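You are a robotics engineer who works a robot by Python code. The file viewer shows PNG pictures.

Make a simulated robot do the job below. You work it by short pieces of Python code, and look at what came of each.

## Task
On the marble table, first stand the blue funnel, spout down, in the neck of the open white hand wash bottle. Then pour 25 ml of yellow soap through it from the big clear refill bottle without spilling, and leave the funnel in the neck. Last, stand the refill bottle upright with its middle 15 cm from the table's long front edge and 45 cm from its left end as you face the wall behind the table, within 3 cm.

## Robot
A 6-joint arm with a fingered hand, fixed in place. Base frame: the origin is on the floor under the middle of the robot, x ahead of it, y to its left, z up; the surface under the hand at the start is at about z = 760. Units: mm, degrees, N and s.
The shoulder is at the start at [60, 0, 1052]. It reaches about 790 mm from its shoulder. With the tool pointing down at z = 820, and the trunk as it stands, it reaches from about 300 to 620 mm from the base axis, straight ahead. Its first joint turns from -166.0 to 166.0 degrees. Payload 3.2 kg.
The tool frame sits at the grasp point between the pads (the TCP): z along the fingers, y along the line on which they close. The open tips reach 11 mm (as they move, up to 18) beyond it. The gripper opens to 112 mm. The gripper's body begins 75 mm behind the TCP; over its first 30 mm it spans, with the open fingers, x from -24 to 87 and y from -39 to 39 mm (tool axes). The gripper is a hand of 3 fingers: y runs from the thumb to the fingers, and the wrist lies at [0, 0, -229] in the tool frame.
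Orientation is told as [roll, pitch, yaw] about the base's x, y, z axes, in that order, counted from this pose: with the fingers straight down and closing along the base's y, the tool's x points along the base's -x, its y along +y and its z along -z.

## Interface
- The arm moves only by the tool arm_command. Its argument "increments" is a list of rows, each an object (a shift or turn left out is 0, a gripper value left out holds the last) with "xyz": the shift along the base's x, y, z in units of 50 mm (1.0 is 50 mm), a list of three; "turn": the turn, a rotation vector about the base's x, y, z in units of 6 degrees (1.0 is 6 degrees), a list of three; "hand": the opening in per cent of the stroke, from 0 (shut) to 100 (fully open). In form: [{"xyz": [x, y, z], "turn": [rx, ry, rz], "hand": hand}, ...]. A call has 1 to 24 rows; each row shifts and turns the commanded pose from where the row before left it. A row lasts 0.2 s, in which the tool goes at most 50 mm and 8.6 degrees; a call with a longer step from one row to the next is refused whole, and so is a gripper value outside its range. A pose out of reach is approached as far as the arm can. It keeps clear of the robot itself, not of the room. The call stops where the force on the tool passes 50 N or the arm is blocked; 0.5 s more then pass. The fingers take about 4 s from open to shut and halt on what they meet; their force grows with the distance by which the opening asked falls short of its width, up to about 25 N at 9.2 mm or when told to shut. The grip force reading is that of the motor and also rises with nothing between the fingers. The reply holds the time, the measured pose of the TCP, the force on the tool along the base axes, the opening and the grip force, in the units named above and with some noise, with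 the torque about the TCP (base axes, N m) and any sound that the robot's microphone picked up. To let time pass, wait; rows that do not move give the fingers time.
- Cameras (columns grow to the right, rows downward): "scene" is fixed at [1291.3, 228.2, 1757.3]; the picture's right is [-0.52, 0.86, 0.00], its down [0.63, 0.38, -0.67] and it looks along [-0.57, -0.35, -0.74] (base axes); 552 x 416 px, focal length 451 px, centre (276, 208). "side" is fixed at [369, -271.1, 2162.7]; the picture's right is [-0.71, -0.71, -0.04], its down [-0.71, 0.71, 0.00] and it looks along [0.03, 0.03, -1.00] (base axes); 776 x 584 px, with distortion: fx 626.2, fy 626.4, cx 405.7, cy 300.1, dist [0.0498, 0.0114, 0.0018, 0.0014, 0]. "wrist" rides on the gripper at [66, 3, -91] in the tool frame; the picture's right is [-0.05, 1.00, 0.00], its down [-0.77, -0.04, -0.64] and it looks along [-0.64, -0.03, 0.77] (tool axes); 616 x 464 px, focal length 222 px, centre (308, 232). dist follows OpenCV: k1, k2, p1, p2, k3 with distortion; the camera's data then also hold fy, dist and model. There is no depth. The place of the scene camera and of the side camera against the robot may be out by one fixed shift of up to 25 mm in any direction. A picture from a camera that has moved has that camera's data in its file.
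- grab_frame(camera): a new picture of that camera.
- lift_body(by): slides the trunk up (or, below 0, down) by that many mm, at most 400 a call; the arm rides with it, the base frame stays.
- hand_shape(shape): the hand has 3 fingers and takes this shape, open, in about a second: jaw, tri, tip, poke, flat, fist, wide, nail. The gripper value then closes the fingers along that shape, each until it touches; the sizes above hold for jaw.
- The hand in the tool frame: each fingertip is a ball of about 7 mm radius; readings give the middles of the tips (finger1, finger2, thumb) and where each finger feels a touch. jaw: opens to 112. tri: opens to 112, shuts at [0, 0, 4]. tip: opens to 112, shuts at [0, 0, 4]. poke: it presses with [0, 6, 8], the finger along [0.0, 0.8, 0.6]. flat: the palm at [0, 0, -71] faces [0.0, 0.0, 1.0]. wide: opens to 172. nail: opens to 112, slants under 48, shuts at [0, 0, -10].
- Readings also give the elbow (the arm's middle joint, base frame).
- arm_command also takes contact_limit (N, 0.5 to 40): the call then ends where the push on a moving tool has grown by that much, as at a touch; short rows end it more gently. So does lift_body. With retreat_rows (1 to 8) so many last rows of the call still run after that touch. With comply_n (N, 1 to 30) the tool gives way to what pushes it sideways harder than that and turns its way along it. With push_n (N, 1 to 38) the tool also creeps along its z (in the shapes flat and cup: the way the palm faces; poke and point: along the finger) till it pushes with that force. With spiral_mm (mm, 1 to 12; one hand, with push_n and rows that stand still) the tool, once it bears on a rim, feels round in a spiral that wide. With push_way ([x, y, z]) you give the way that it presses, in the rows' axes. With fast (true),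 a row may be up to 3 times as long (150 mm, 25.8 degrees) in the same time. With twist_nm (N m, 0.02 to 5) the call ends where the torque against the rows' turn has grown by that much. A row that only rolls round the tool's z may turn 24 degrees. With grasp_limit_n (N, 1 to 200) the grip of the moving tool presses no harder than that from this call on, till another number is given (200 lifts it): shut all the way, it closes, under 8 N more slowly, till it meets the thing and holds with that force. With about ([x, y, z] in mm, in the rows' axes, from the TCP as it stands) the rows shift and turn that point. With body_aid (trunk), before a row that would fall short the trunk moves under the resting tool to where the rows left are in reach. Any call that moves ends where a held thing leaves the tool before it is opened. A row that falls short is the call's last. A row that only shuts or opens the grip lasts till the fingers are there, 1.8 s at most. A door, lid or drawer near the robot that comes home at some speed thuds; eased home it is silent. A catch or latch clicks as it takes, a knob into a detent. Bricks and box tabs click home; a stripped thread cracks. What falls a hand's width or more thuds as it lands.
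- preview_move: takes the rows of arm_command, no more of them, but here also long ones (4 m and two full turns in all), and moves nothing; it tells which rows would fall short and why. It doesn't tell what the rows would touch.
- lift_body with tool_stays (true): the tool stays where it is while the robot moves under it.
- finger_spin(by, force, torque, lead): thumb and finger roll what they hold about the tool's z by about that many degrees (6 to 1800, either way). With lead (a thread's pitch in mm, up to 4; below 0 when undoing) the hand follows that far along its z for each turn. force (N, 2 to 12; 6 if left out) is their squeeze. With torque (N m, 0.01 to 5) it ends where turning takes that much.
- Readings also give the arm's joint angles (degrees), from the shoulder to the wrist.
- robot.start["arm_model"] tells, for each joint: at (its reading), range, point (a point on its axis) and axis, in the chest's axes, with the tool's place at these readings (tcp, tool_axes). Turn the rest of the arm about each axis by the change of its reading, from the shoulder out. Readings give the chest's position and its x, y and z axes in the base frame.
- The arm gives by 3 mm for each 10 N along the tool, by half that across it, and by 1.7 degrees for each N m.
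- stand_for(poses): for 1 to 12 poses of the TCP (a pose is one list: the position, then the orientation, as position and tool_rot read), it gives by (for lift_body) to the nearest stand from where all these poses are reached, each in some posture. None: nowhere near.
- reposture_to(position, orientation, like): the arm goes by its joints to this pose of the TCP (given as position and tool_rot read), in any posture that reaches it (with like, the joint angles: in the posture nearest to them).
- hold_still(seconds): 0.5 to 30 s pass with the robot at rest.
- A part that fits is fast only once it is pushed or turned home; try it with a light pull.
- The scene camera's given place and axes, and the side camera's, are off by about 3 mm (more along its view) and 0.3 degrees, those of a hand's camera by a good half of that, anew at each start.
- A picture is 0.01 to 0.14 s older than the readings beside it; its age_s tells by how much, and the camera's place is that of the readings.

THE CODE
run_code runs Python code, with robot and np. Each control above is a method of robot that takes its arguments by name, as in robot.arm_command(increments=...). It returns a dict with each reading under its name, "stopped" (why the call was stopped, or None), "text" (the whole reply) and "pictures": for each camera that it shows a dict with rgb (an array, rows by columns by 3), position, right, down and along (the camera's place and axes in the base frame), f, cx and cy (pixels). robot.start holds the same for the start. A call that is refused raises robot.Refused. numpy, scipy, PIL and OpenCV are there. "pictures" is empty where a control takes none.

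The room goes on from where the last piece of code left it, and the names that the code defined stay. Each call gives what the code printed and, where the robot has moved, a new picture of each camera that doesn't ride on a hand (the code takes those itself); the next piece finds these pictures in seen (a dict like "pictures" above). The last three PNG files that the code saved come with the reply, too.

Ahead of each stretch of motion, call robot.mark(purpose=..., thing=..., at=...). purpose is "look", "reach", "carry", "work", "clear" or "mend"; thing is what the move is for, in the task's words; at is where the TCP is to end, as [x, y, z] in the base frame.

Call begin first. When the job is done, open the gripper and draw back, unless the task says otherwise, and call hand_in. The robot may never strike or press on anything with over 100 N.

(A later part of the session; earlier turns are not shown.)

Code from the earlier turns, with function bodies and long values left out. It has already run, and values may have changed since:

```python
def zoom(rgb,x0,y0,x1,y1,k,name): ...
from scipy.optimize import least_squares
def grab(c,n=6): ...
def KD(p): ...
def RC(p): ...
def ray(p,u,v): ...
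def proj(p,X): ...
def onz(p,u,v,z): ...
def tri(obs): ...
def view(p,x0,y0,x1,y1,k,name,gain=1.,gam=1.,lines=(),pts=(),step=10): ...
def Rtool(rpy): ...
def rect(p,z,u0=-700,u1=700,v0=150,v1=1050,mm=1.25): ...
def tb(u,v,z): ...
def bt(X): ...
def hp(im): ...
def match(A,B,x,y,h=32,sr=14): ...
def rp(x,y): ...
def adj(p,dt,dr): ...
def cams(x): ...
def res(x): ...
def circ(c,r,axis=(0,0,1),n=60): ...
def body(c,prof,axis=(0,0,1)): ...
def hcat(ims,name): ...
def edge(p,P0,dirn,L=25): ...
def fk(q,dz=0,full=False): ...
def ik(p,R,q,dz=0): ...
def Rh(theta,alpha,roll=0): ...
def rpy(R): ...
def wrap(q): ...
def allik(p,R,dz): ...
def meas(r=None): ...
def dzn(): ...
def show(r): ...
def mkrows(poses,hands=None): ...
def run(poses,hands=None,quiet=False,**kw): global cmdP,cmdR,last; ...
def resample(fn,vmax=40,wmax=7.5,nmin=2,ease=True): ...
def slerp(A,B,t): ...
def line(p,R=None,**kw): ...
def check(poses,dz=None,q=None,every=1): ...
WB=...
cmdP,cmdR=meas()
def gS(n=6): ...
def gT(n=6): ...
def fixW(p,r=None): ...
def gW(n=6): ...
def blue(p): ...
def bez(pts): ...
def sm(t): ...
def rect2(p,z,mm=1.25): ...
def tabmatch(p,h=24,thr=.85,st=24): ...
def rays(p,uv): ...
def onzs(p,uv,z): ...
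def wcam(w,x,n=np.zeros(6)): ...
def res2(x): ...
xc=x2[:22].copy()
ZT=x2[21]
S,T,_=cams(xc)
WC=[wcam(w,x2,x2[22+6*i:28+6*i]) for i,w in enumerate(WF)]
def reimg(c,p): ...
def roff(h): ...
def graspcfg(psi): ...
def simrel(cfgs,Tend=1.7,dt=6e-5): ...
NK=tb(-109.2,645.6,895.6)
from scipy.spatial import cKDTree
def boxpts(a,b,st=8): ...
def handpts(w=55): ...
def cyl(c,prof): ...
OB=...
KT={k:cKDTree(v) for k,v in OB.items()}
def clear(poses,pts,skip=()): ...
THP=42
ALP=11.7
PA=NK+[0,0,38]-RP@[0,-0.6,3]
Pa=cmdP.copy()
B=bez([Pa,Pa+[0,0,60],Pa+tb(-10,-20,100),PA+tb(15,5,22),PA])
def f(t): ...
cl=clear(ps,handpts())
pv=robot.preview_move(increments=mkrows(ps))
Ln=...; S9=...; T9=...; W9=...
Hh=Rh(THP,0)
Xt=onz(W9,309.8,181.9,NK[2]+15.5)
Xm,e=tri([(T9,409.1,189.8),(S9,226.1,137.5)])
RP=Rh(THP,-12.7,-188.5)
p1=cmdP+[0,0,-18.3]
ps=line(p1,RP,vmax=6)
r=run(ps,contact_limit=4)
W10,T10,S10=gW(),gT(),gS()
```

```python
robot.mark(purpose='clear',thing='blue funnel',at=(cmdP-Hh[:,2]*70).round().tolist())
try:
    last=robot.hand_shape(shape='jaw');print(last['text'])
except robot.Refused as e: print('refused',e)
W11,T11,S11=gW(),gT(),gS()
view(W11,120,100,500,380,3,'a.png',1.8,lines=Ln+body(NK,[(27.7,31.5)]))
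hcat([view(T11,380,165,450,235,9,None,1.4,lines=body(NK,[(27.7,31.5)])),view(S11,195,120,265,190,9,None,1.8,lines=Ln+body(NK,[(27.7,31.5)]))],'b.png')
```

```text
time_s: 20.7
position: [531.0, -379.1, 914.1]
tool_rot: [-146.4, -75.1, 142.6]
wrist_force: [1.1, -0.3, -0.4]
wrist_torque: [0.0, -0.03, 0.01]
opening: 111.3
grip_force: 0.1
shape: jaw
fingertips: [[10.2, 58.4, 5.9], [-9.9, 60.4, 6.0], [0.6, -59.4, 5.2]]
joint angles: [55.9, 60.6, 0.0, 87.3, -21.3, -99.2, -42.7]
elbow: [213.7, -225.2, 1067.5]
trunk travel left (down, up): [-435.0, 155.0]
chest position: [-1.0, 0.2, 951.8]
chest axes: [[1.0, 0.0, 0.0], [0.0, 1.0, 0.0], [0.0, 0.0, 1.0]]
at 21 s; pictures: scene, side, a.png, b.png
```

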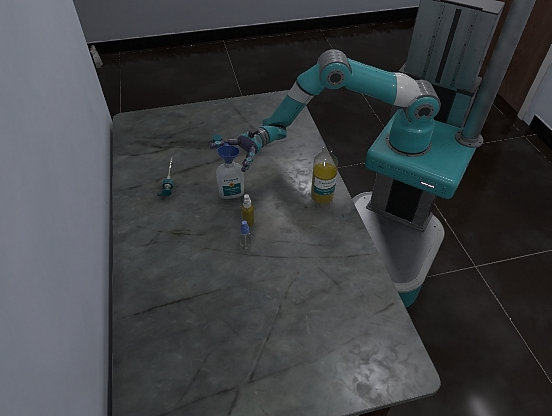

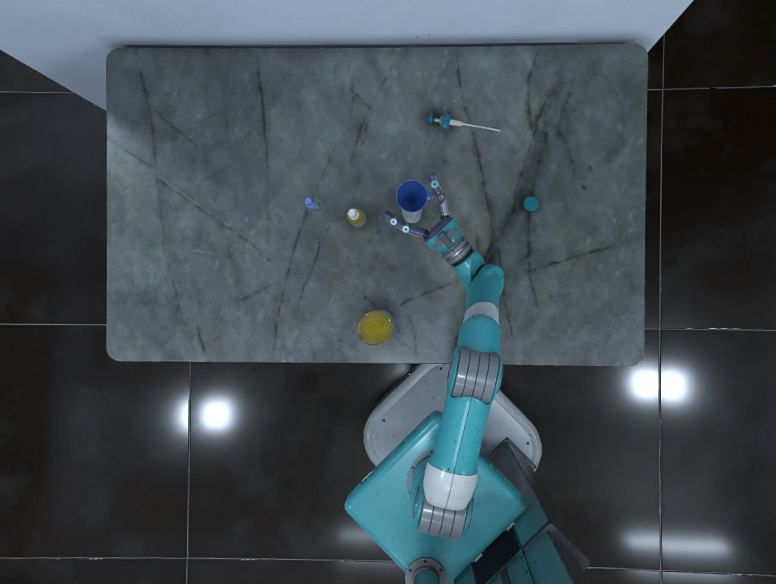

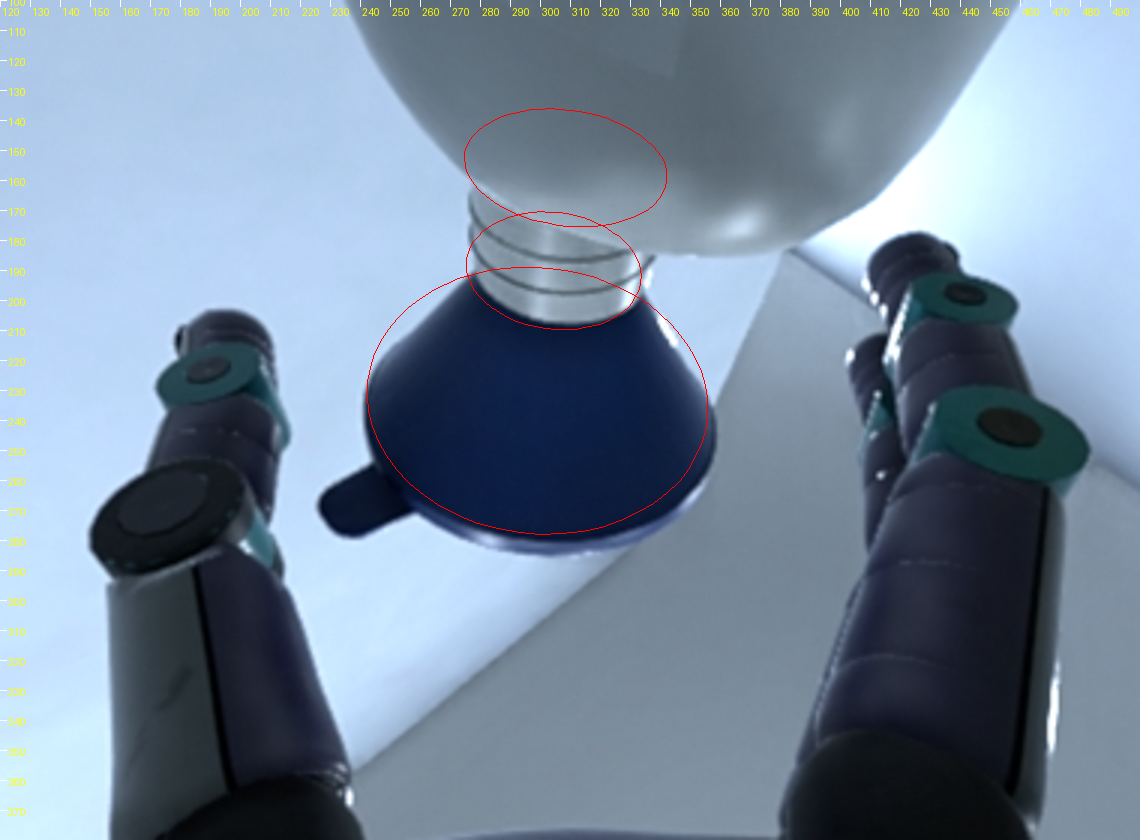

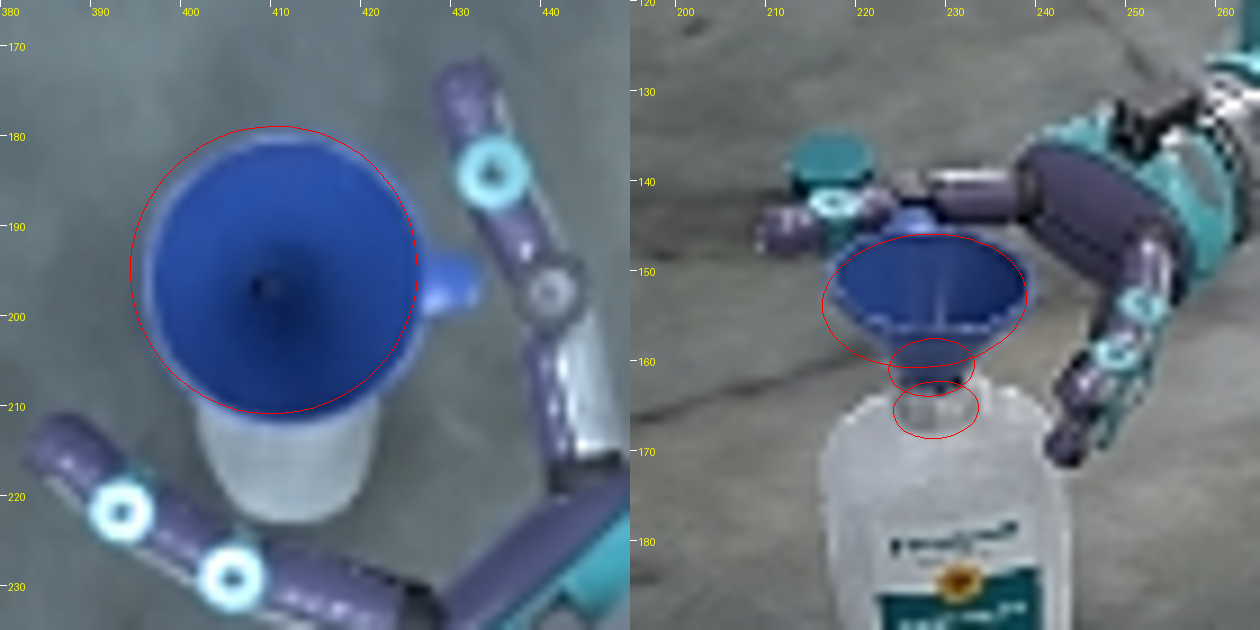

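```python
def fitcirc(obs,c0,r,fixr=True):
    def f_(x):
        C=circ(x[:3],r,[x[3],x[4],1],n=1500);return np.concatenate([cKDTree(proj(p,C)).query(uv)[0] for p,uv in obs])
    so=least_squares(f_,np.r_[c0,0,0],x_scale=[1,1,1,.03,.03],diff_step=None);return so.x,so.fun
x,e=fitcirc([(T11,[(396.2,196),(412,180.2),(427.2,192),(412,212),(400.5,185),(423,207.3),(400.7,207),(423,184.7)]),(S11,[(217.3,151.3),(228,145.8),(239.2,151),(228.5,156.8),(221,155),(236,154.7)]),(W11,[(242.5,238),(358,245),(305,283),(270,275.5),(340,273)])],NK+[0,0,28],31)
FM=x[:3];FA=np.array([x[3],x[4],1]);FA/=np.linalg.norm(FA);print(bt(FM),bt(FA),np.degrees(np.arccos(FA[2])),e.max())
OB['funnel']=np.vstack(body(FM,[(-h,31.5-.7*h) for h in range(0,28,3)],FA)+[FM+tb(42,0,-6)]);KT['funnel']=cKDTree(OB['funnel'])
X,e=tri([(S,325.0,171.2),(T,374.6,327.8),(WC[0],361.5,192),(WC[1],373,221.7)]);print('liq',bt(X),X[2]-ZT,e)
RB=np.array([X[0],X[1],ZT]);HG=114
THB=66;RGb=Rh(THB,0);PGb=RB+[0,0,HG]+RGb[:,2]*2;PREb=PGb-RGb[:,2]*62+[0,0,4]
Pa=cmdP.copy()
B=bez([Pa,Pa-Hh[:,2]*90+[0,0,5],tb(-20,490,925),PREb-RGb[:,2]*70+tb(0,40,15),PREb])
def f(t):
    k=sm((t-.1)/.75);return B(t),Rh(THP+(THB-THP)*sm((t-.2)/.7),-12.7*(1-sm(t/.5))+6*np.sin(np.pi*t)**2,-188.5*(1-k))
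ps=resample(f,vmax=30,wmax=16);print(len(ps))
HP=np.vstack([handpts(62),boxpts([-20,52,-30],[20,70,11]),boxpts([-10,-71,-30],[10,-52,11])])
print(clear(ps,HP));check(ps,every=1)
pv=robot.preview_move(increments=mkrows(ps+[(PGb,RGb)]));print(pv['text'])
```

```text
[-106.11  641.34  926.17] [ 0.13 -0.17  0.98] 12.350720132922397 1.912246576169693
liq [-182.43  379.6   862.47] 102.80592951442907 [array([0.2, 0.3]), array([0.7, 0.1]), array([0. , 0.2]), array([-0. ,  0.4])]
17
{'white': (20, 0), 'wspray': (69, 0), 'bspray': (160, 0), 'cap': (160, 0), 'refill': (35, 16), 'funnel': (16, 0), 'table': (45, 0)}
0 [-98. 632. 915.] z [-0.65  0.73  0.21] x [-0.03  0.26 -0.97] [  57.   59.   90.  -22. -101.  -43.] 0.0
1 [-81. 608. 917.] z [-0.66  0.73  0.17] x [-0.01  0.22 -0.98] [  61.   55.   97.  -25. -102.  -43.] 0.0
2 [-68. 583. 918.] z [-0.67  0.74  0.1 ] x [-0.09  0.06 -0.99] [  64.   50.  104.  -30. -100.  -35.] 0.0
3 [-59. 561. 918.] z [-0.68  0.73  0.04] x [-0.24 -0.17 -0.96] [ 66.  46. 109. -36. -98. -21.] 0.0
4 [-54. 544. 917.] z [-0.69  0.72 -0.01] x [-0.37 -0.38 -0.85] [ 69.  43. 112. -41. -96.  -6.] 0.0
5 [-52. 528. 916.] z [-0.71  0.7  -0.05] x [-0.49 -0.55 -0.68] [ 70.  41. 114. -45. -95.   9.] 0.0
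6 [-50. 512. 915.] z [-0.73  0.68 -0.08] x [-0.58 -0.68 -0.46] [ 72.  40. 116. -49. -95.  25.] 0.0
7 [-49. 498. 914.] z [-0.75  0.65 -0.1 ] x [-0.62 -0.75 -0.2 ] [ 73.  39. 118. -52. -96.  41.] 0.0
8 [-50. 483. 912.] z [-0.78  0.62 -0.1 ] x [-0.63 -0.77  0.07] [ 75.  38. 119. -54. -97.  56.] 0.0
9 [-51. 468. 910.] z [-0.8   0.59 -0.1 ] x [-0.59 -0.74  0.33] [ 76.  38. 120. -57. -99.  72.] 0.0
10 [-54. 453. 908.] z [-0.82  0.56 -0.1 ] x [-0.51 -0.64  0.57] [  77.   38.  121.  -58. -101.   87.] 0.0
11 [-58. 437. 905.] z [-0.84  0.53 -0.09] x [-0.39 -0.5   0.77] [  78.   39.  123.  -60. -103.  101.] 0.0
12 [-64. 420. 901.] z [-0.87  0.49 -0.07] x [-0.26 -0.32  0.91] [  79.   39.  125.  -62. -105.  115.] 0.0
13 [-75. 399. 896.] z [-0.89  0.45 -0.05] x [-0.11 -0.11  0.99] [  79.   40.  127.  -63. -108.  128.] 0.0
14 [-92. 376. 889.] z [-0.91  0.41 -0.02] x [-0.02  0.01  1.  ] [  79.   42.  131.  -64. -109.  132.] 0.0
15 [-114.  360.  881.] z [-0.91  0.41 -0.  ] x [-0.  0.  1.] [  76.   44.  137.  -62. -109.  125.] 0.0
16 [-128.  355.  878.] z [-0.91  0.41 -0.  ] x [-0.  0.  1.] [  74.   44.  139.  -60. -109.  122.] 0.0
every row is in reach
fingertips at the last pose, as now bent (base frame): [[426.0, -191.0, 883.0], [426.0, -192.0, 863.0], [382.0, -80.0, 873.0]]
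at 21 s; pictures: scene, side
```

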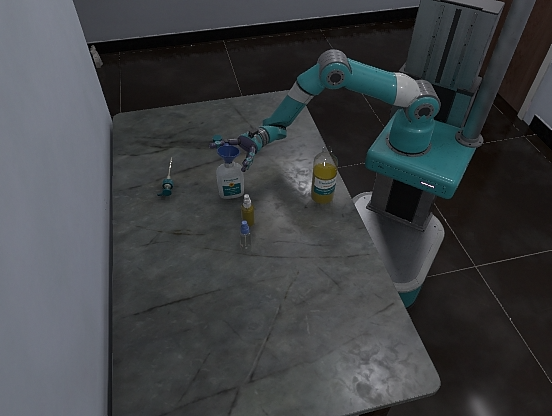

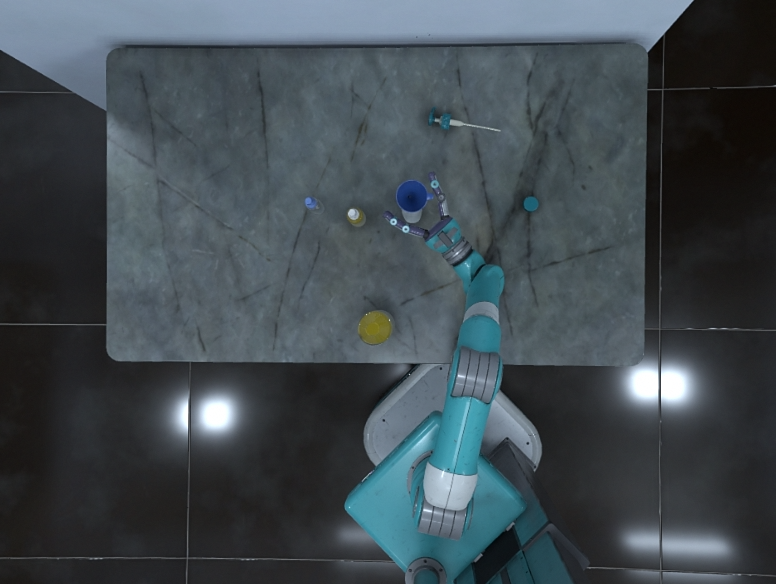

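```python
robot.mark(purpose='clear',thing='blue funnel',at=ps[2][0].round().tolist())
r=run(ps[:3],fast=True)
if not r['stopped']:
    robot.mark(purpose='reach',thing='big clear refill bottle',at=PGb.round().tolist())
    r=run(ps[3:],fast=True)
W12,T12,S12=gW(12),gT(),gS()
BP=[(0,34),(102.8,33),(138,34.5),(163,14),(180,14)];Lr=body(RB,BP)
view(W12,0,0,616,464,2,'a.png',1.7,step=50)
view(W12,200,0,430,330,4,'b.png',1.7,lines=Lr)
```

```text
t 21.8 stop None uvz [-67.74 581.38 916.8 ] err [-0.15 -1.32 -0.86] rerr [ 0.19 -0.13 -0.01] F [-0.1, 0.4, 0.2] T [0.02, -0.01, 0.01] open 111.2 grip 0.0 q [63.9, 50.2, 0.0, 104.7, -29.8, -100.7, -35.3]
t 25.1 stop None uvz [-128.91  353.06  877.2 ] err [-1.29 -2.14 -0.47] rerr [ 0.    0.04 -0.2 ] F [-0.2, -0.1, 0.5] T [-0.01, -0.05, 0.0] open 111.2 grip 0.1 q [74.5, 44.2, 0.0, 138.8, -60.3, -109.1, 121.9]
at 25 s; pictures: scene, side, a.png, b.png
```

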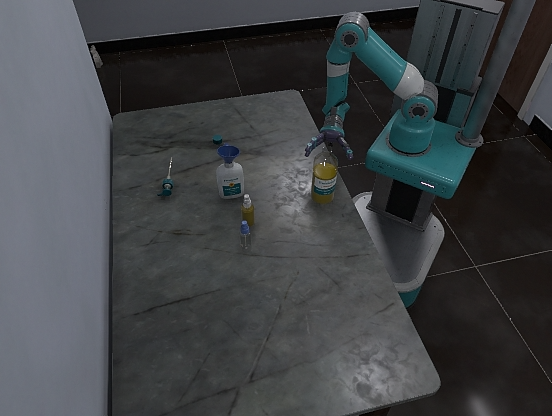

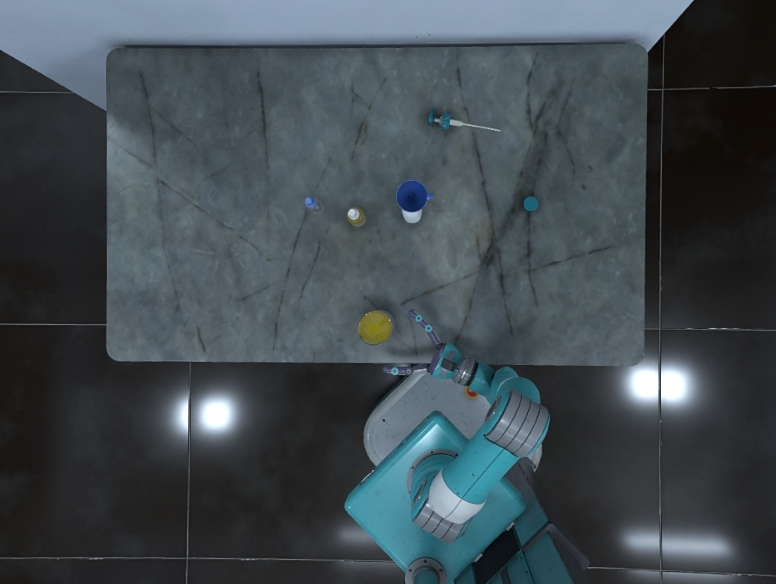

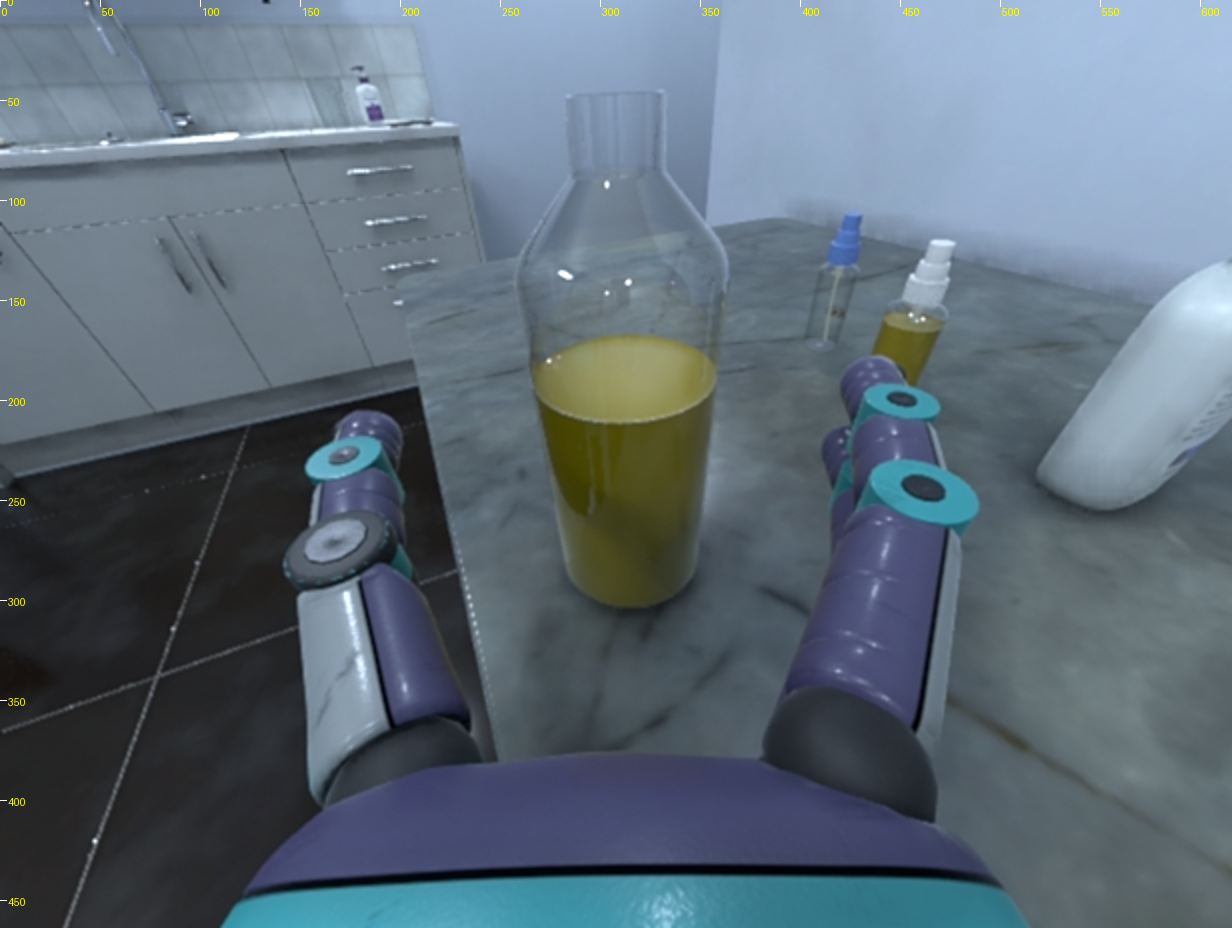

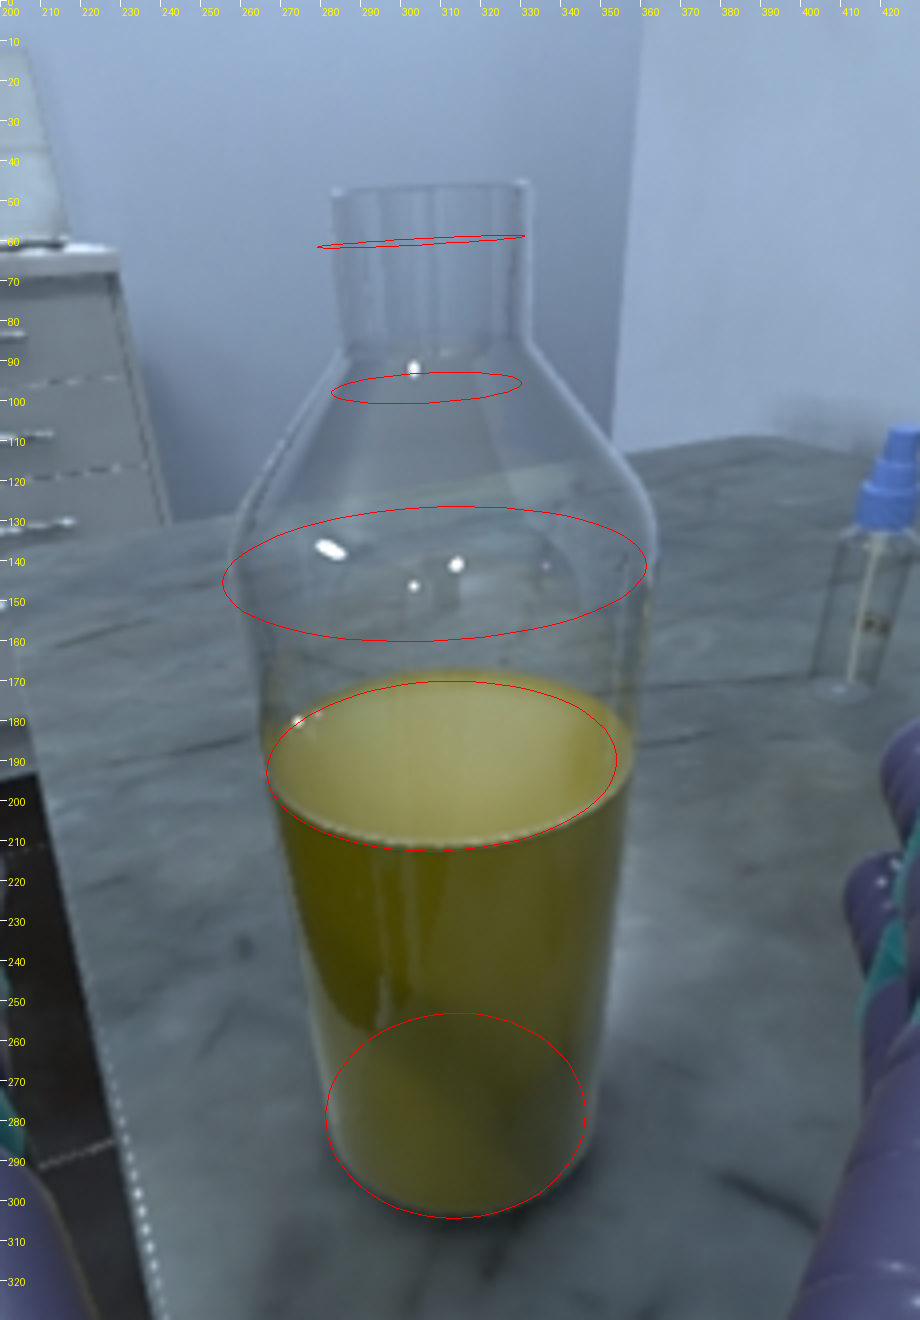

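```python
def refW(w,thr=.85):
    m=tabmatch(w,thr=thr);XT=onzs(T,m[:,:2],ZT)
    def f_(n): return np.r_[n[:3]/.8,n[3:]/.1,((XT-onzs(wcam(w,xc,n),m[:,2:],ZT))[:,:2]/1.2).ravel()]
    n=least_squares(f_,np.zeros(6),loss='soft_l1').x;print('refine',len(m),n);c=wcam(w,xc,n);c['n']=n;return c
Wr=refW(W12)
view(Wr,250,35,375,160,9,'a.png',1.9,gam=1.5)
view(Wr,255,155,370,225,10,'b.png',2.2)
view(Wr,265,235,365,315,10,'c.png',2.6)
```

```text
refine 41 [ 0.14 -0.23 -0.49  0.04  0.07 -0.17]
at 25 s; pictures: a.png, b.png, c.png
```

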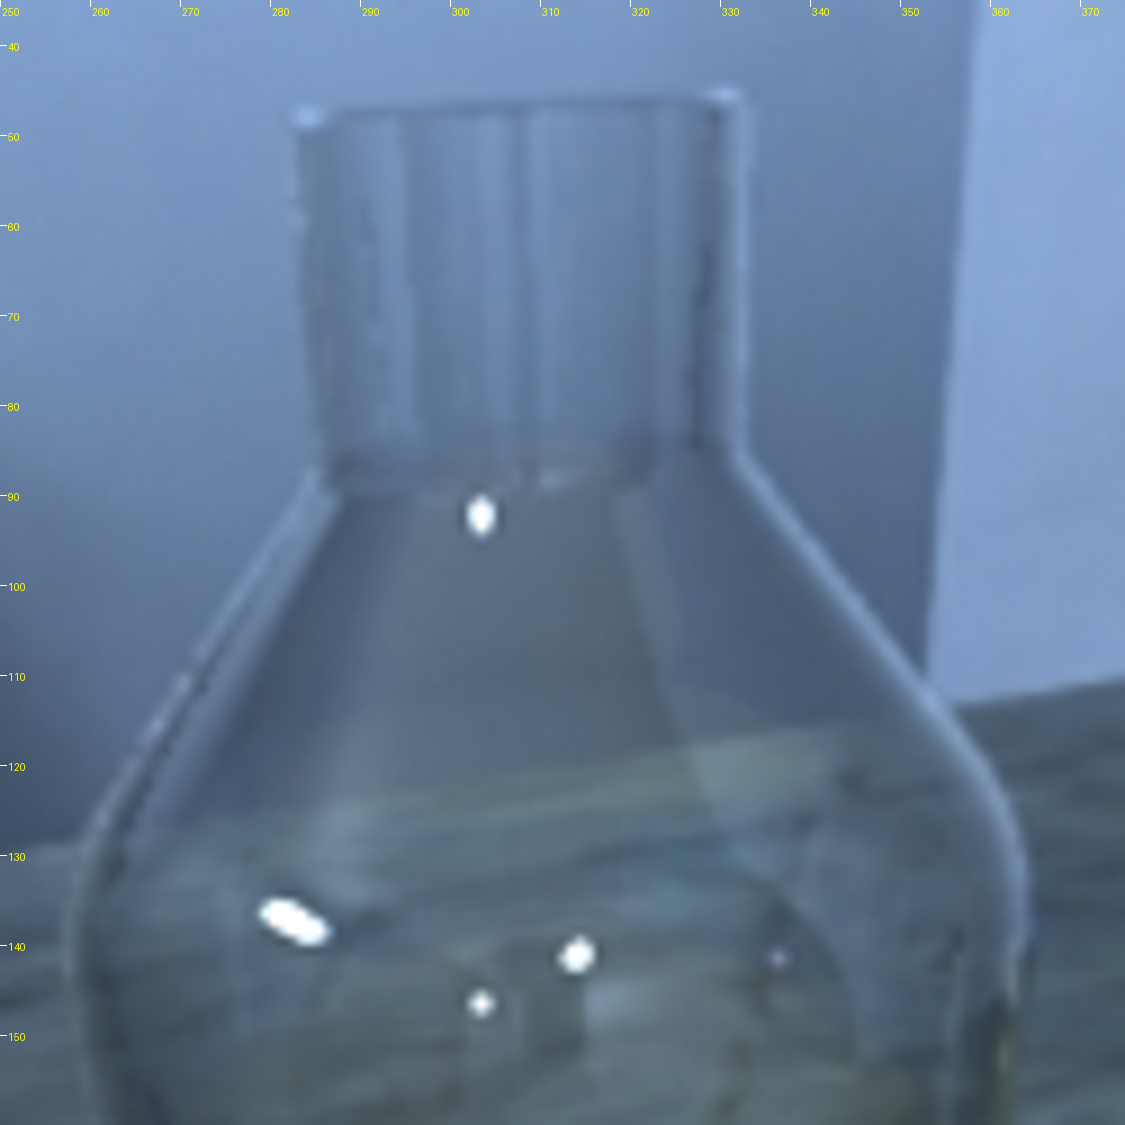

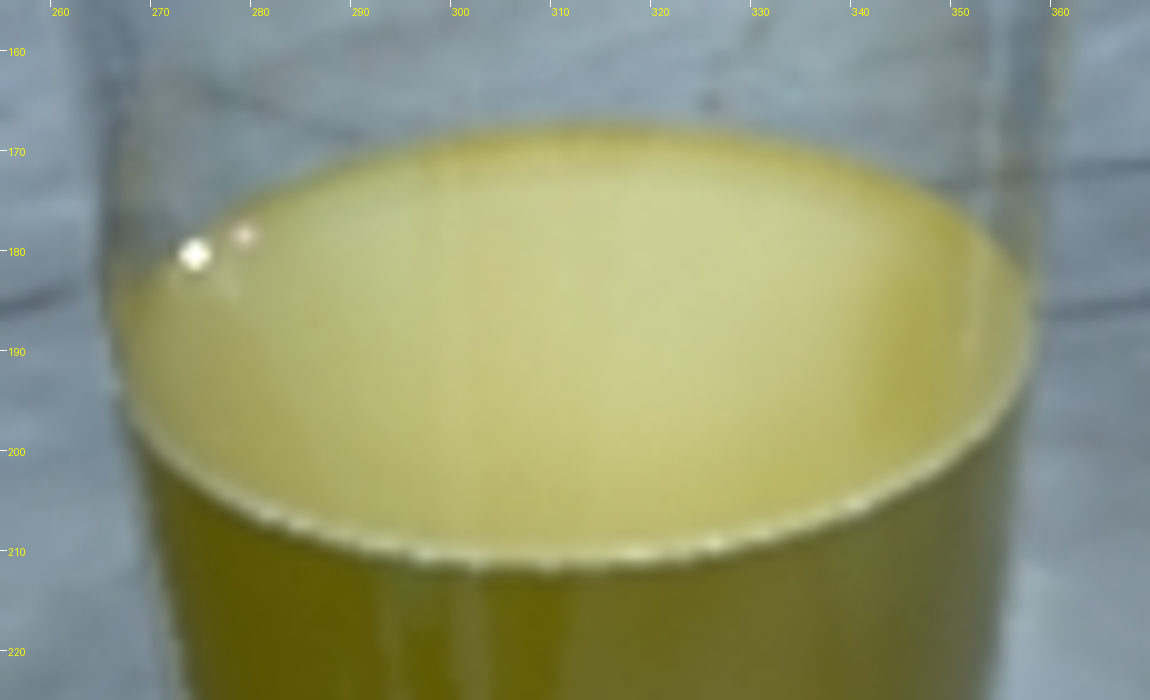

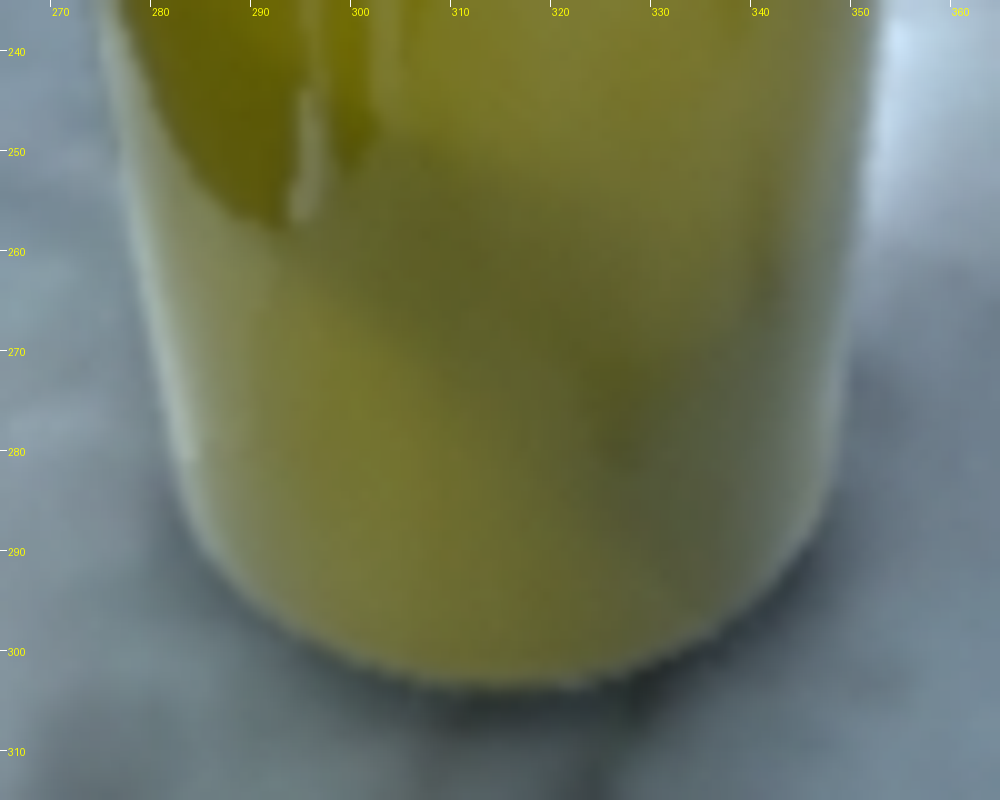

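```python
lp=np.array([(266.3,190),(270,199.8),(280,206.8),(295,211),(310,212.2),(325,210.6),(340,206.5),(352,199.3),(358.3,188),(353,177.8),(342,171.3),(330,168.2),(315,167.0),(300,168.2),(288,171.5)])
def f_(x):
    c=np.array([x[0],x[1],ZT+x[2]])
    r1=np.linalg.norm((onzs(Wr,lp,c[2])-c)[:,:2],axis=1)-x[3]
    return np.r_[r1/.4,(proj(T,c)[0]-[375.0,327.8])/.3,(proj(S,c)[0]-[325,171.2])/.4,(proj(WC[1],c)[0]-[373,221.7])/.5,(proj(WC[0],c)[0]-[361.5,192])/.5]
so=least_squares(f_,[RB[0],RB[1],103,34]);print(so.x,so.fun);RB=np.array([so.x[0],so.x[1],ZT]);print(bt(RB))
def sil(p,uv,c,a=np.array([0,0,1.])):
    out=[]
    for d in rays(p,uv):
        n=np.cross(d,a);rr=(p['position']-c)@n/np.linalg.norm(n)
        t=np.linalg.lstsq(np.c_[d,-a],c-p['position'],rcond=None)[0];out.append((t[1],rr))
    return np.array(out)
print(sil(Wr,[(282.6,47.6),(333,45.3),(285,86),(332.4,84.5),(269.5,110),(352.3,110),(260.5,126),(361,121),(257.3,138),(364.2,133),(264.5,180),(361,165),(274.5,238),(353.6,238),(281.5,280),(349,280)],RB))
print(np.linalg.norm(onzs(Wr,[(315,303.8),(290,296),(340,296)],ZT+2)[:,:2]-RB[:2],axis=1))
```

```text
[ 397.88 -141.04  104.21   34.83] [-1.97 -1.28  0.02  0.55  1.14  0.48  0.39 -0.39 -0.4  -0.32  0.8   0.9   0.95  0.75 -1.61  2.12 -1.92 -0.76 -0.36 -1.69  2.45 -1.4   1.65]
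[-181.61  381.08  759.67]
[[185.18 -12.52]
 [184.97  13.89]
 [168.34 -13.09]
 [167.9   14.03]
 [157.05 -23.62]
 [155.05  26.19]
 [149.07 -30.37]
 [149.32  31.84]
 [142.56 -33.55]
 [142.69  34.49]
 [114.2  -33.79]
 [122.33  34.71]
 [ 60.43 -34.19]
 [ 57.7   35.35]
 [  4.41 -34.85]
 [  1.47  35.56]]
[34.92 35.45 35.84]
at 25 s; pictures: none, as the robot has not moved
```

```python
RB=RB+RGb[:,1]*0.5;HG=118
PGb=RB+[0,0,HG]+RGb[:,2]*2+RGb[:,1]*0.5
Ptrue=W12['P']+Wr['n'][:3]
tgt=PGb+(cmdP-Ptrue)*0.7
ps=line(tgt,RGb,vmax=15)
r=run(ps,hands=[None,90,85,78,76][:len(ps)]+[76]*(len(ps)-5))
W13,T13=gW(12),gT()
BP=[(0,34.5),(104.2,34.3),(143,34.3),(168,13.4),(185,13.3)];Lr=body(RB,BP)
view(W13,130,0,490,380,3,'a.png',1.7,lines=Lr,step=20)
view(T13,335,285,435,385,8,'b.png',1.4)
print(r['fingertips'])
```

```text
t 26.8 stop None uvz [-182.43  382.54  877.3 ] err [-0.26 -1.57 -1.03] rerr [ 0.1   0.01 -0.2 ] F [-0.1, 0.7, -0.6] T [-0.04, 0.0, -0.02] open 86.4 grip 0.1 q [60.5, 44.2, 0.0, 137.3, -46.2, -109.8, 123.7]
[[10.0, 47.9, 4.5], [-9.7, 48.5, 5.0], [0.6, -49.8, 3.8]]
at 27 s; pictures: scene, side, a.png, b.png
```

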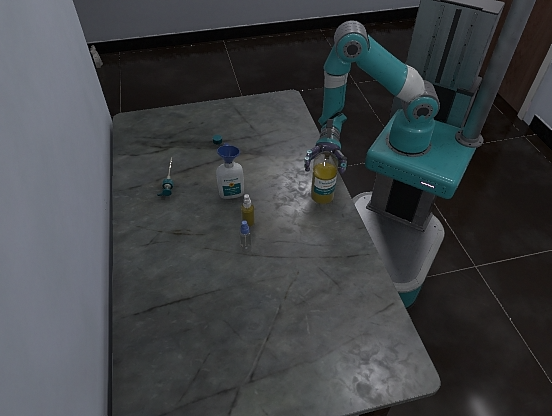

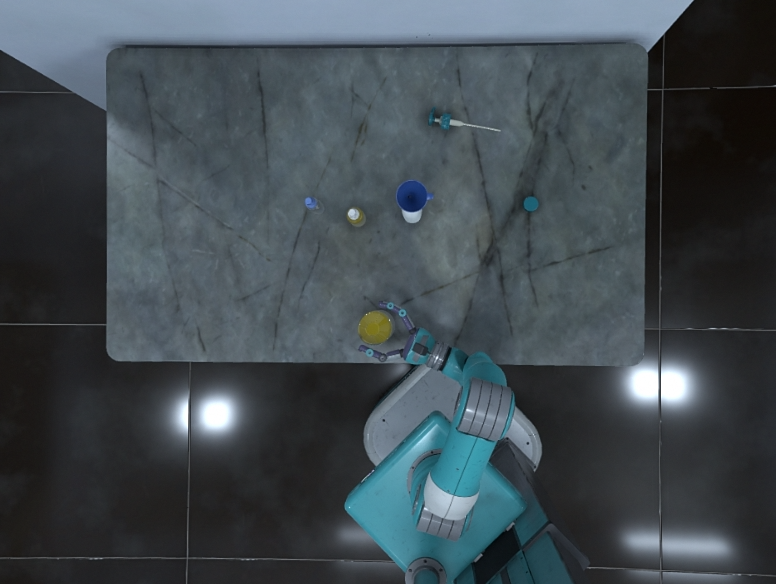

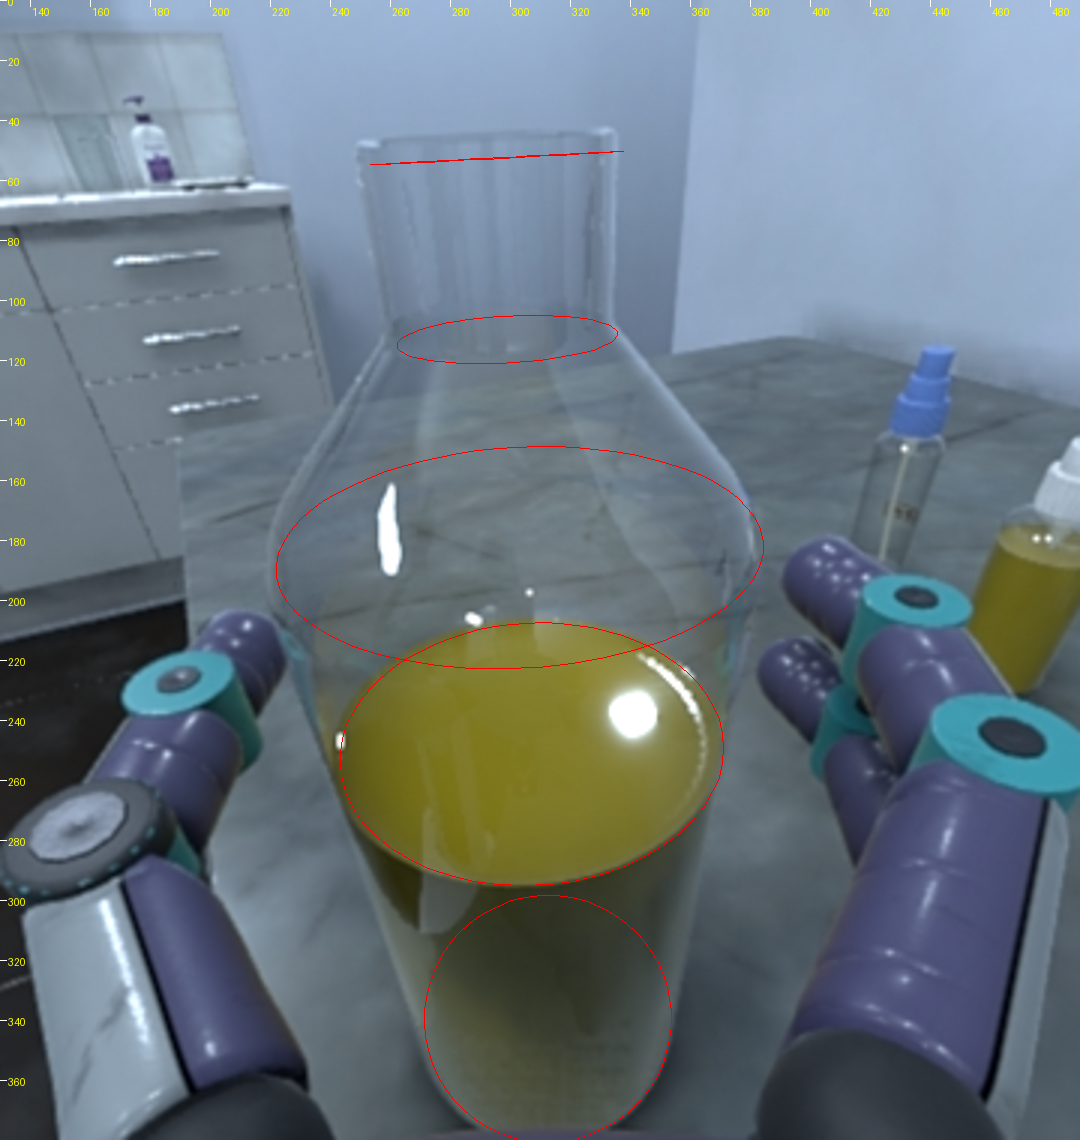

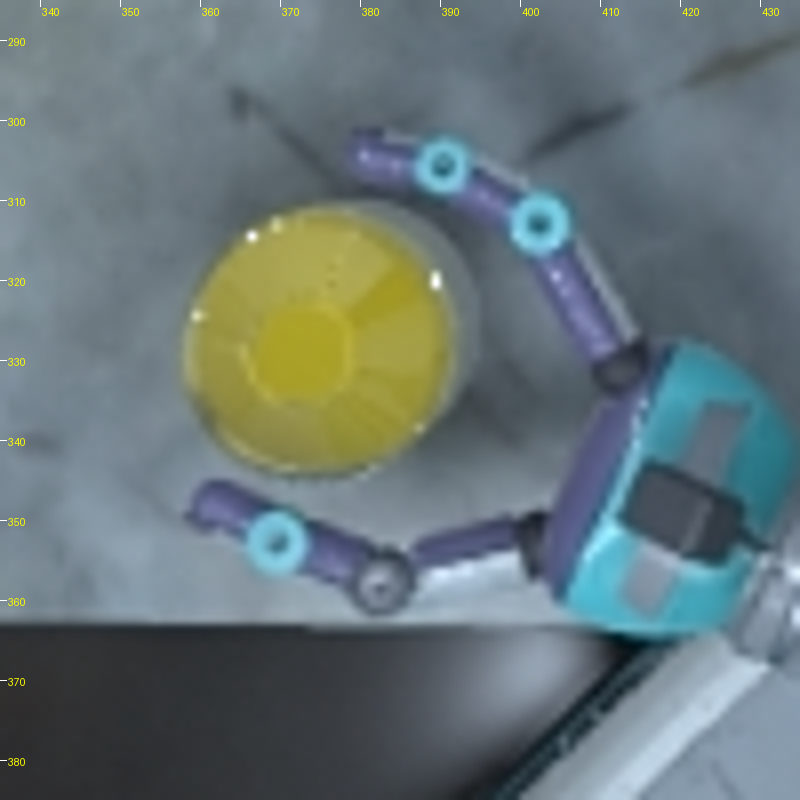

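```python
p1=cmdP-RGb[:,1]*1.2
r=run([(p1,cmdR)]*3,hands=[60,0,0],grasp_limit_n=18);print(r['text'])
W14,T14=gW(12),gT()
view(W14,130,0,490,380,3,'a.png',1.7,lines=Lr,step=20)
```

```text
t 28.7 stop None uvz [-182.65  381.91  877.9 ] err [ 0.02 -1.11 -0.43] rerr [ 0.   0.  -0.2] F [1.1, 2.3, -0.3] T [0.03, 0.01, -0.01] open 60.5 grip 18.0 q [60.5, 44.2, 0.0, 137.6, -46.0, -109.9, 123.5]
time_s: 28.7
position: [399.2, -140.9, 877.9]
tool_rot: [90.7, 89.8, -68.3]
wrist_force: [1.1, 2.3, -0.3]
mean force: [1.13, 0.11, 0.33]
wrist_torque: [0.03, 0.01, -0.01]
opening: 60.5
grip_force: 18.0
shape: jaw
fingertips: [[10.4, 35.8, 4.1], [-10.7, 36.3, 3.4], [-0.2, -39.1, 2.7]]
touch: [[9.8, 33.5, 4.1], [-9.9, 33.3, 4.2], [0.8, -35.3, -1.8]]
joint angles: [60.5, 44.2, 0.0, 137.6, -46.0, -109.9, 123.5]
elbow: [176.3, -201.3, 1137.7]
joints allow a turn about the tool's z of: [40.0, -290.0]
trunk travel left (down, up): [-435.0, 155.0]
chest position: [-1.0, 0.3, 951.8]
chest axes: [[1.0, 0.0001, 0.0], [-0.0001, 1.0, -0.0001], [0.0, 0.0001, 1.0]]
at 29 s; pictures: scene, side, a.png
```

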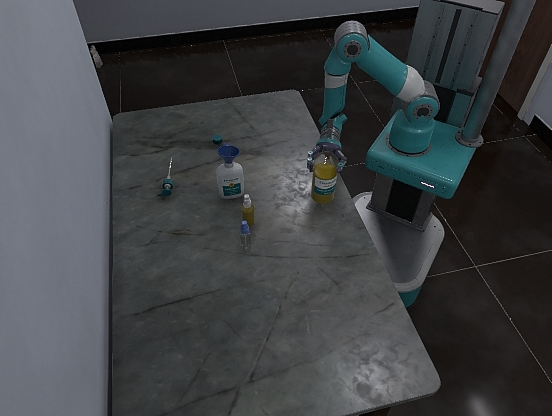

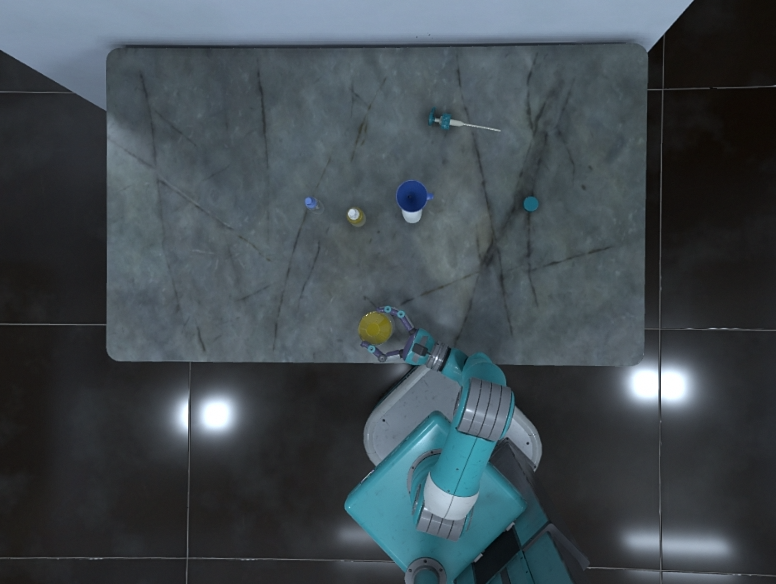

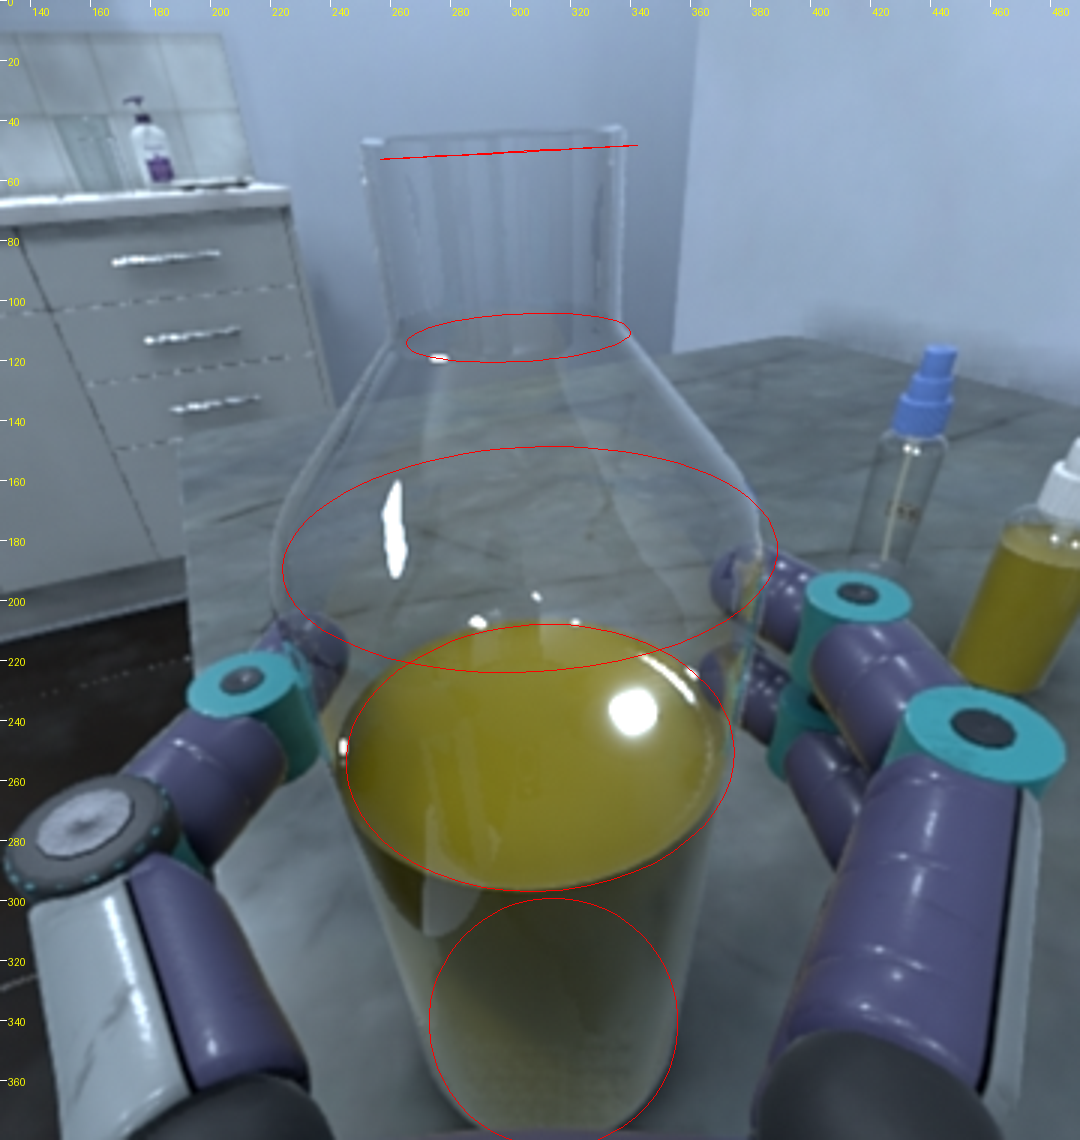

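```python
IP=np.array([(1.5,33.6),(142.5,33.6),(149,30.3),(168,12.2),(185,12.2)])
hs=np.arange(1.5,185,0.1)+.05;ri=np.interp(hs,*IP.T)
def vol(phi,lev):   # ml below the plane 'lev' mm above the inner lip
    c,sn=np.cos(np.radians(phi)),np.sin(np.radians(phi))
    d=np.clip((185*c-12.2*sn+lev-hs*c)/sn/ri,-1,1)
    return (ri**2*(np.arccos(-d)+d*np.sqrt(1-d*d))).sum()*.1/1000
V0=np.pi*33.6**2*(103.5-1.5)/1000;print('V0',V0)
for ph in range(60,80,2): print(ph,[round(vol(ph,l),1) for l in (0,2,4)])
robot.mark(purpose='carry',thing='big clear refill bottle',at=tb(-35,670,940).round().tolist())
Pg2=cmdP.copy()
r=run([(Pg2+[0,0,z],cmdR) for z in (3,9,18,26,30)]);print(r['text'])
W15=gW(12)
hcat([view(W14,210,20,400,330,3,None,1.7,step=20),view(W15,210,20,400,330,3,None,1.7,step=20)],'a.png')
```

```text
V0 361.76670910406676
60 [np.float64(518.8), np.float64(525.8), np.float64(532.3)]
62 [np.float64(511.9), np.float64(519.7), np.float64(526.9)]
64 [np.float64(504.0), np.float64(512.5), np.float64(520.5)]
66 [np.float64(494.6), np.float64(504.1), np.float64(513.0)]
68 [np.float64(483.5), np.float64(494.1), np.float64(504.0)]
70 [np.float64(470.2), np.float64(482.0), np.float64(493.2)]
72 [np.float64(453.8), np.float64(467.2), np.float64(480.0)]
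74 [np.float64(433.3), np.float64(448.7), np.float64(463.3)]
76 [np.float64(406.8), np.float64(424.8), np.float64(441.9)]
78 [np.float64(374.0), np.float64(394.0), np.float64(413.5)]
t 30.0 stop None uvz [-182.22  382.33  907.5 ] err [ 0.44 -0.69 -0.83] rerr [ 0.   -0.02 -0.1 ] F [0.5, 0.1, -3.5] T [-0.02, 0.0, -0.02] open 60.3 grip 18.3 q [60.6, 37.3, 0.0, 139.0, -46.8, -108.7, 128.3]
time_s: 30.0
position: [399.2, -141.5, 907.5]
tool_rot: [78.1, 89.9, -80.9]
wrist_force: [0.5, 0.1, -3.5]
wrist_torque: [-0.02, 0.0, -0.02]
opening: 60.3
grip_force: 18.3
shape: jaw
fingertips: [[10.4, 35.8, 4.1], [-10.7, 36.3, 3.4], [-0.2, -39.1, 2.7]]
touch: [[10.0, 31.7, 3.1], [-10.0, 31.9, 2.8], [-0.7, -35.4, -2.4]]
joint angles: [60.6, 37.3, 0.0, 139.0, -46.8, -108.7, 128.3]
elbow: [158.1, -181.0, 1165.3]
joints allow a turn about the tool's z of: [40.0, -300.0]
trunk travel left (down, up): [-435.0, 155.0]
chest position: [-1.0, 0.3, 951.8]
chest axes: [[1.0, -0.0001, -0.0001], [0.0001, 1.0, 0.0], [0.0001, 0.0, 1.0]]
at 30 s; pictures: scene, side, a.png
```

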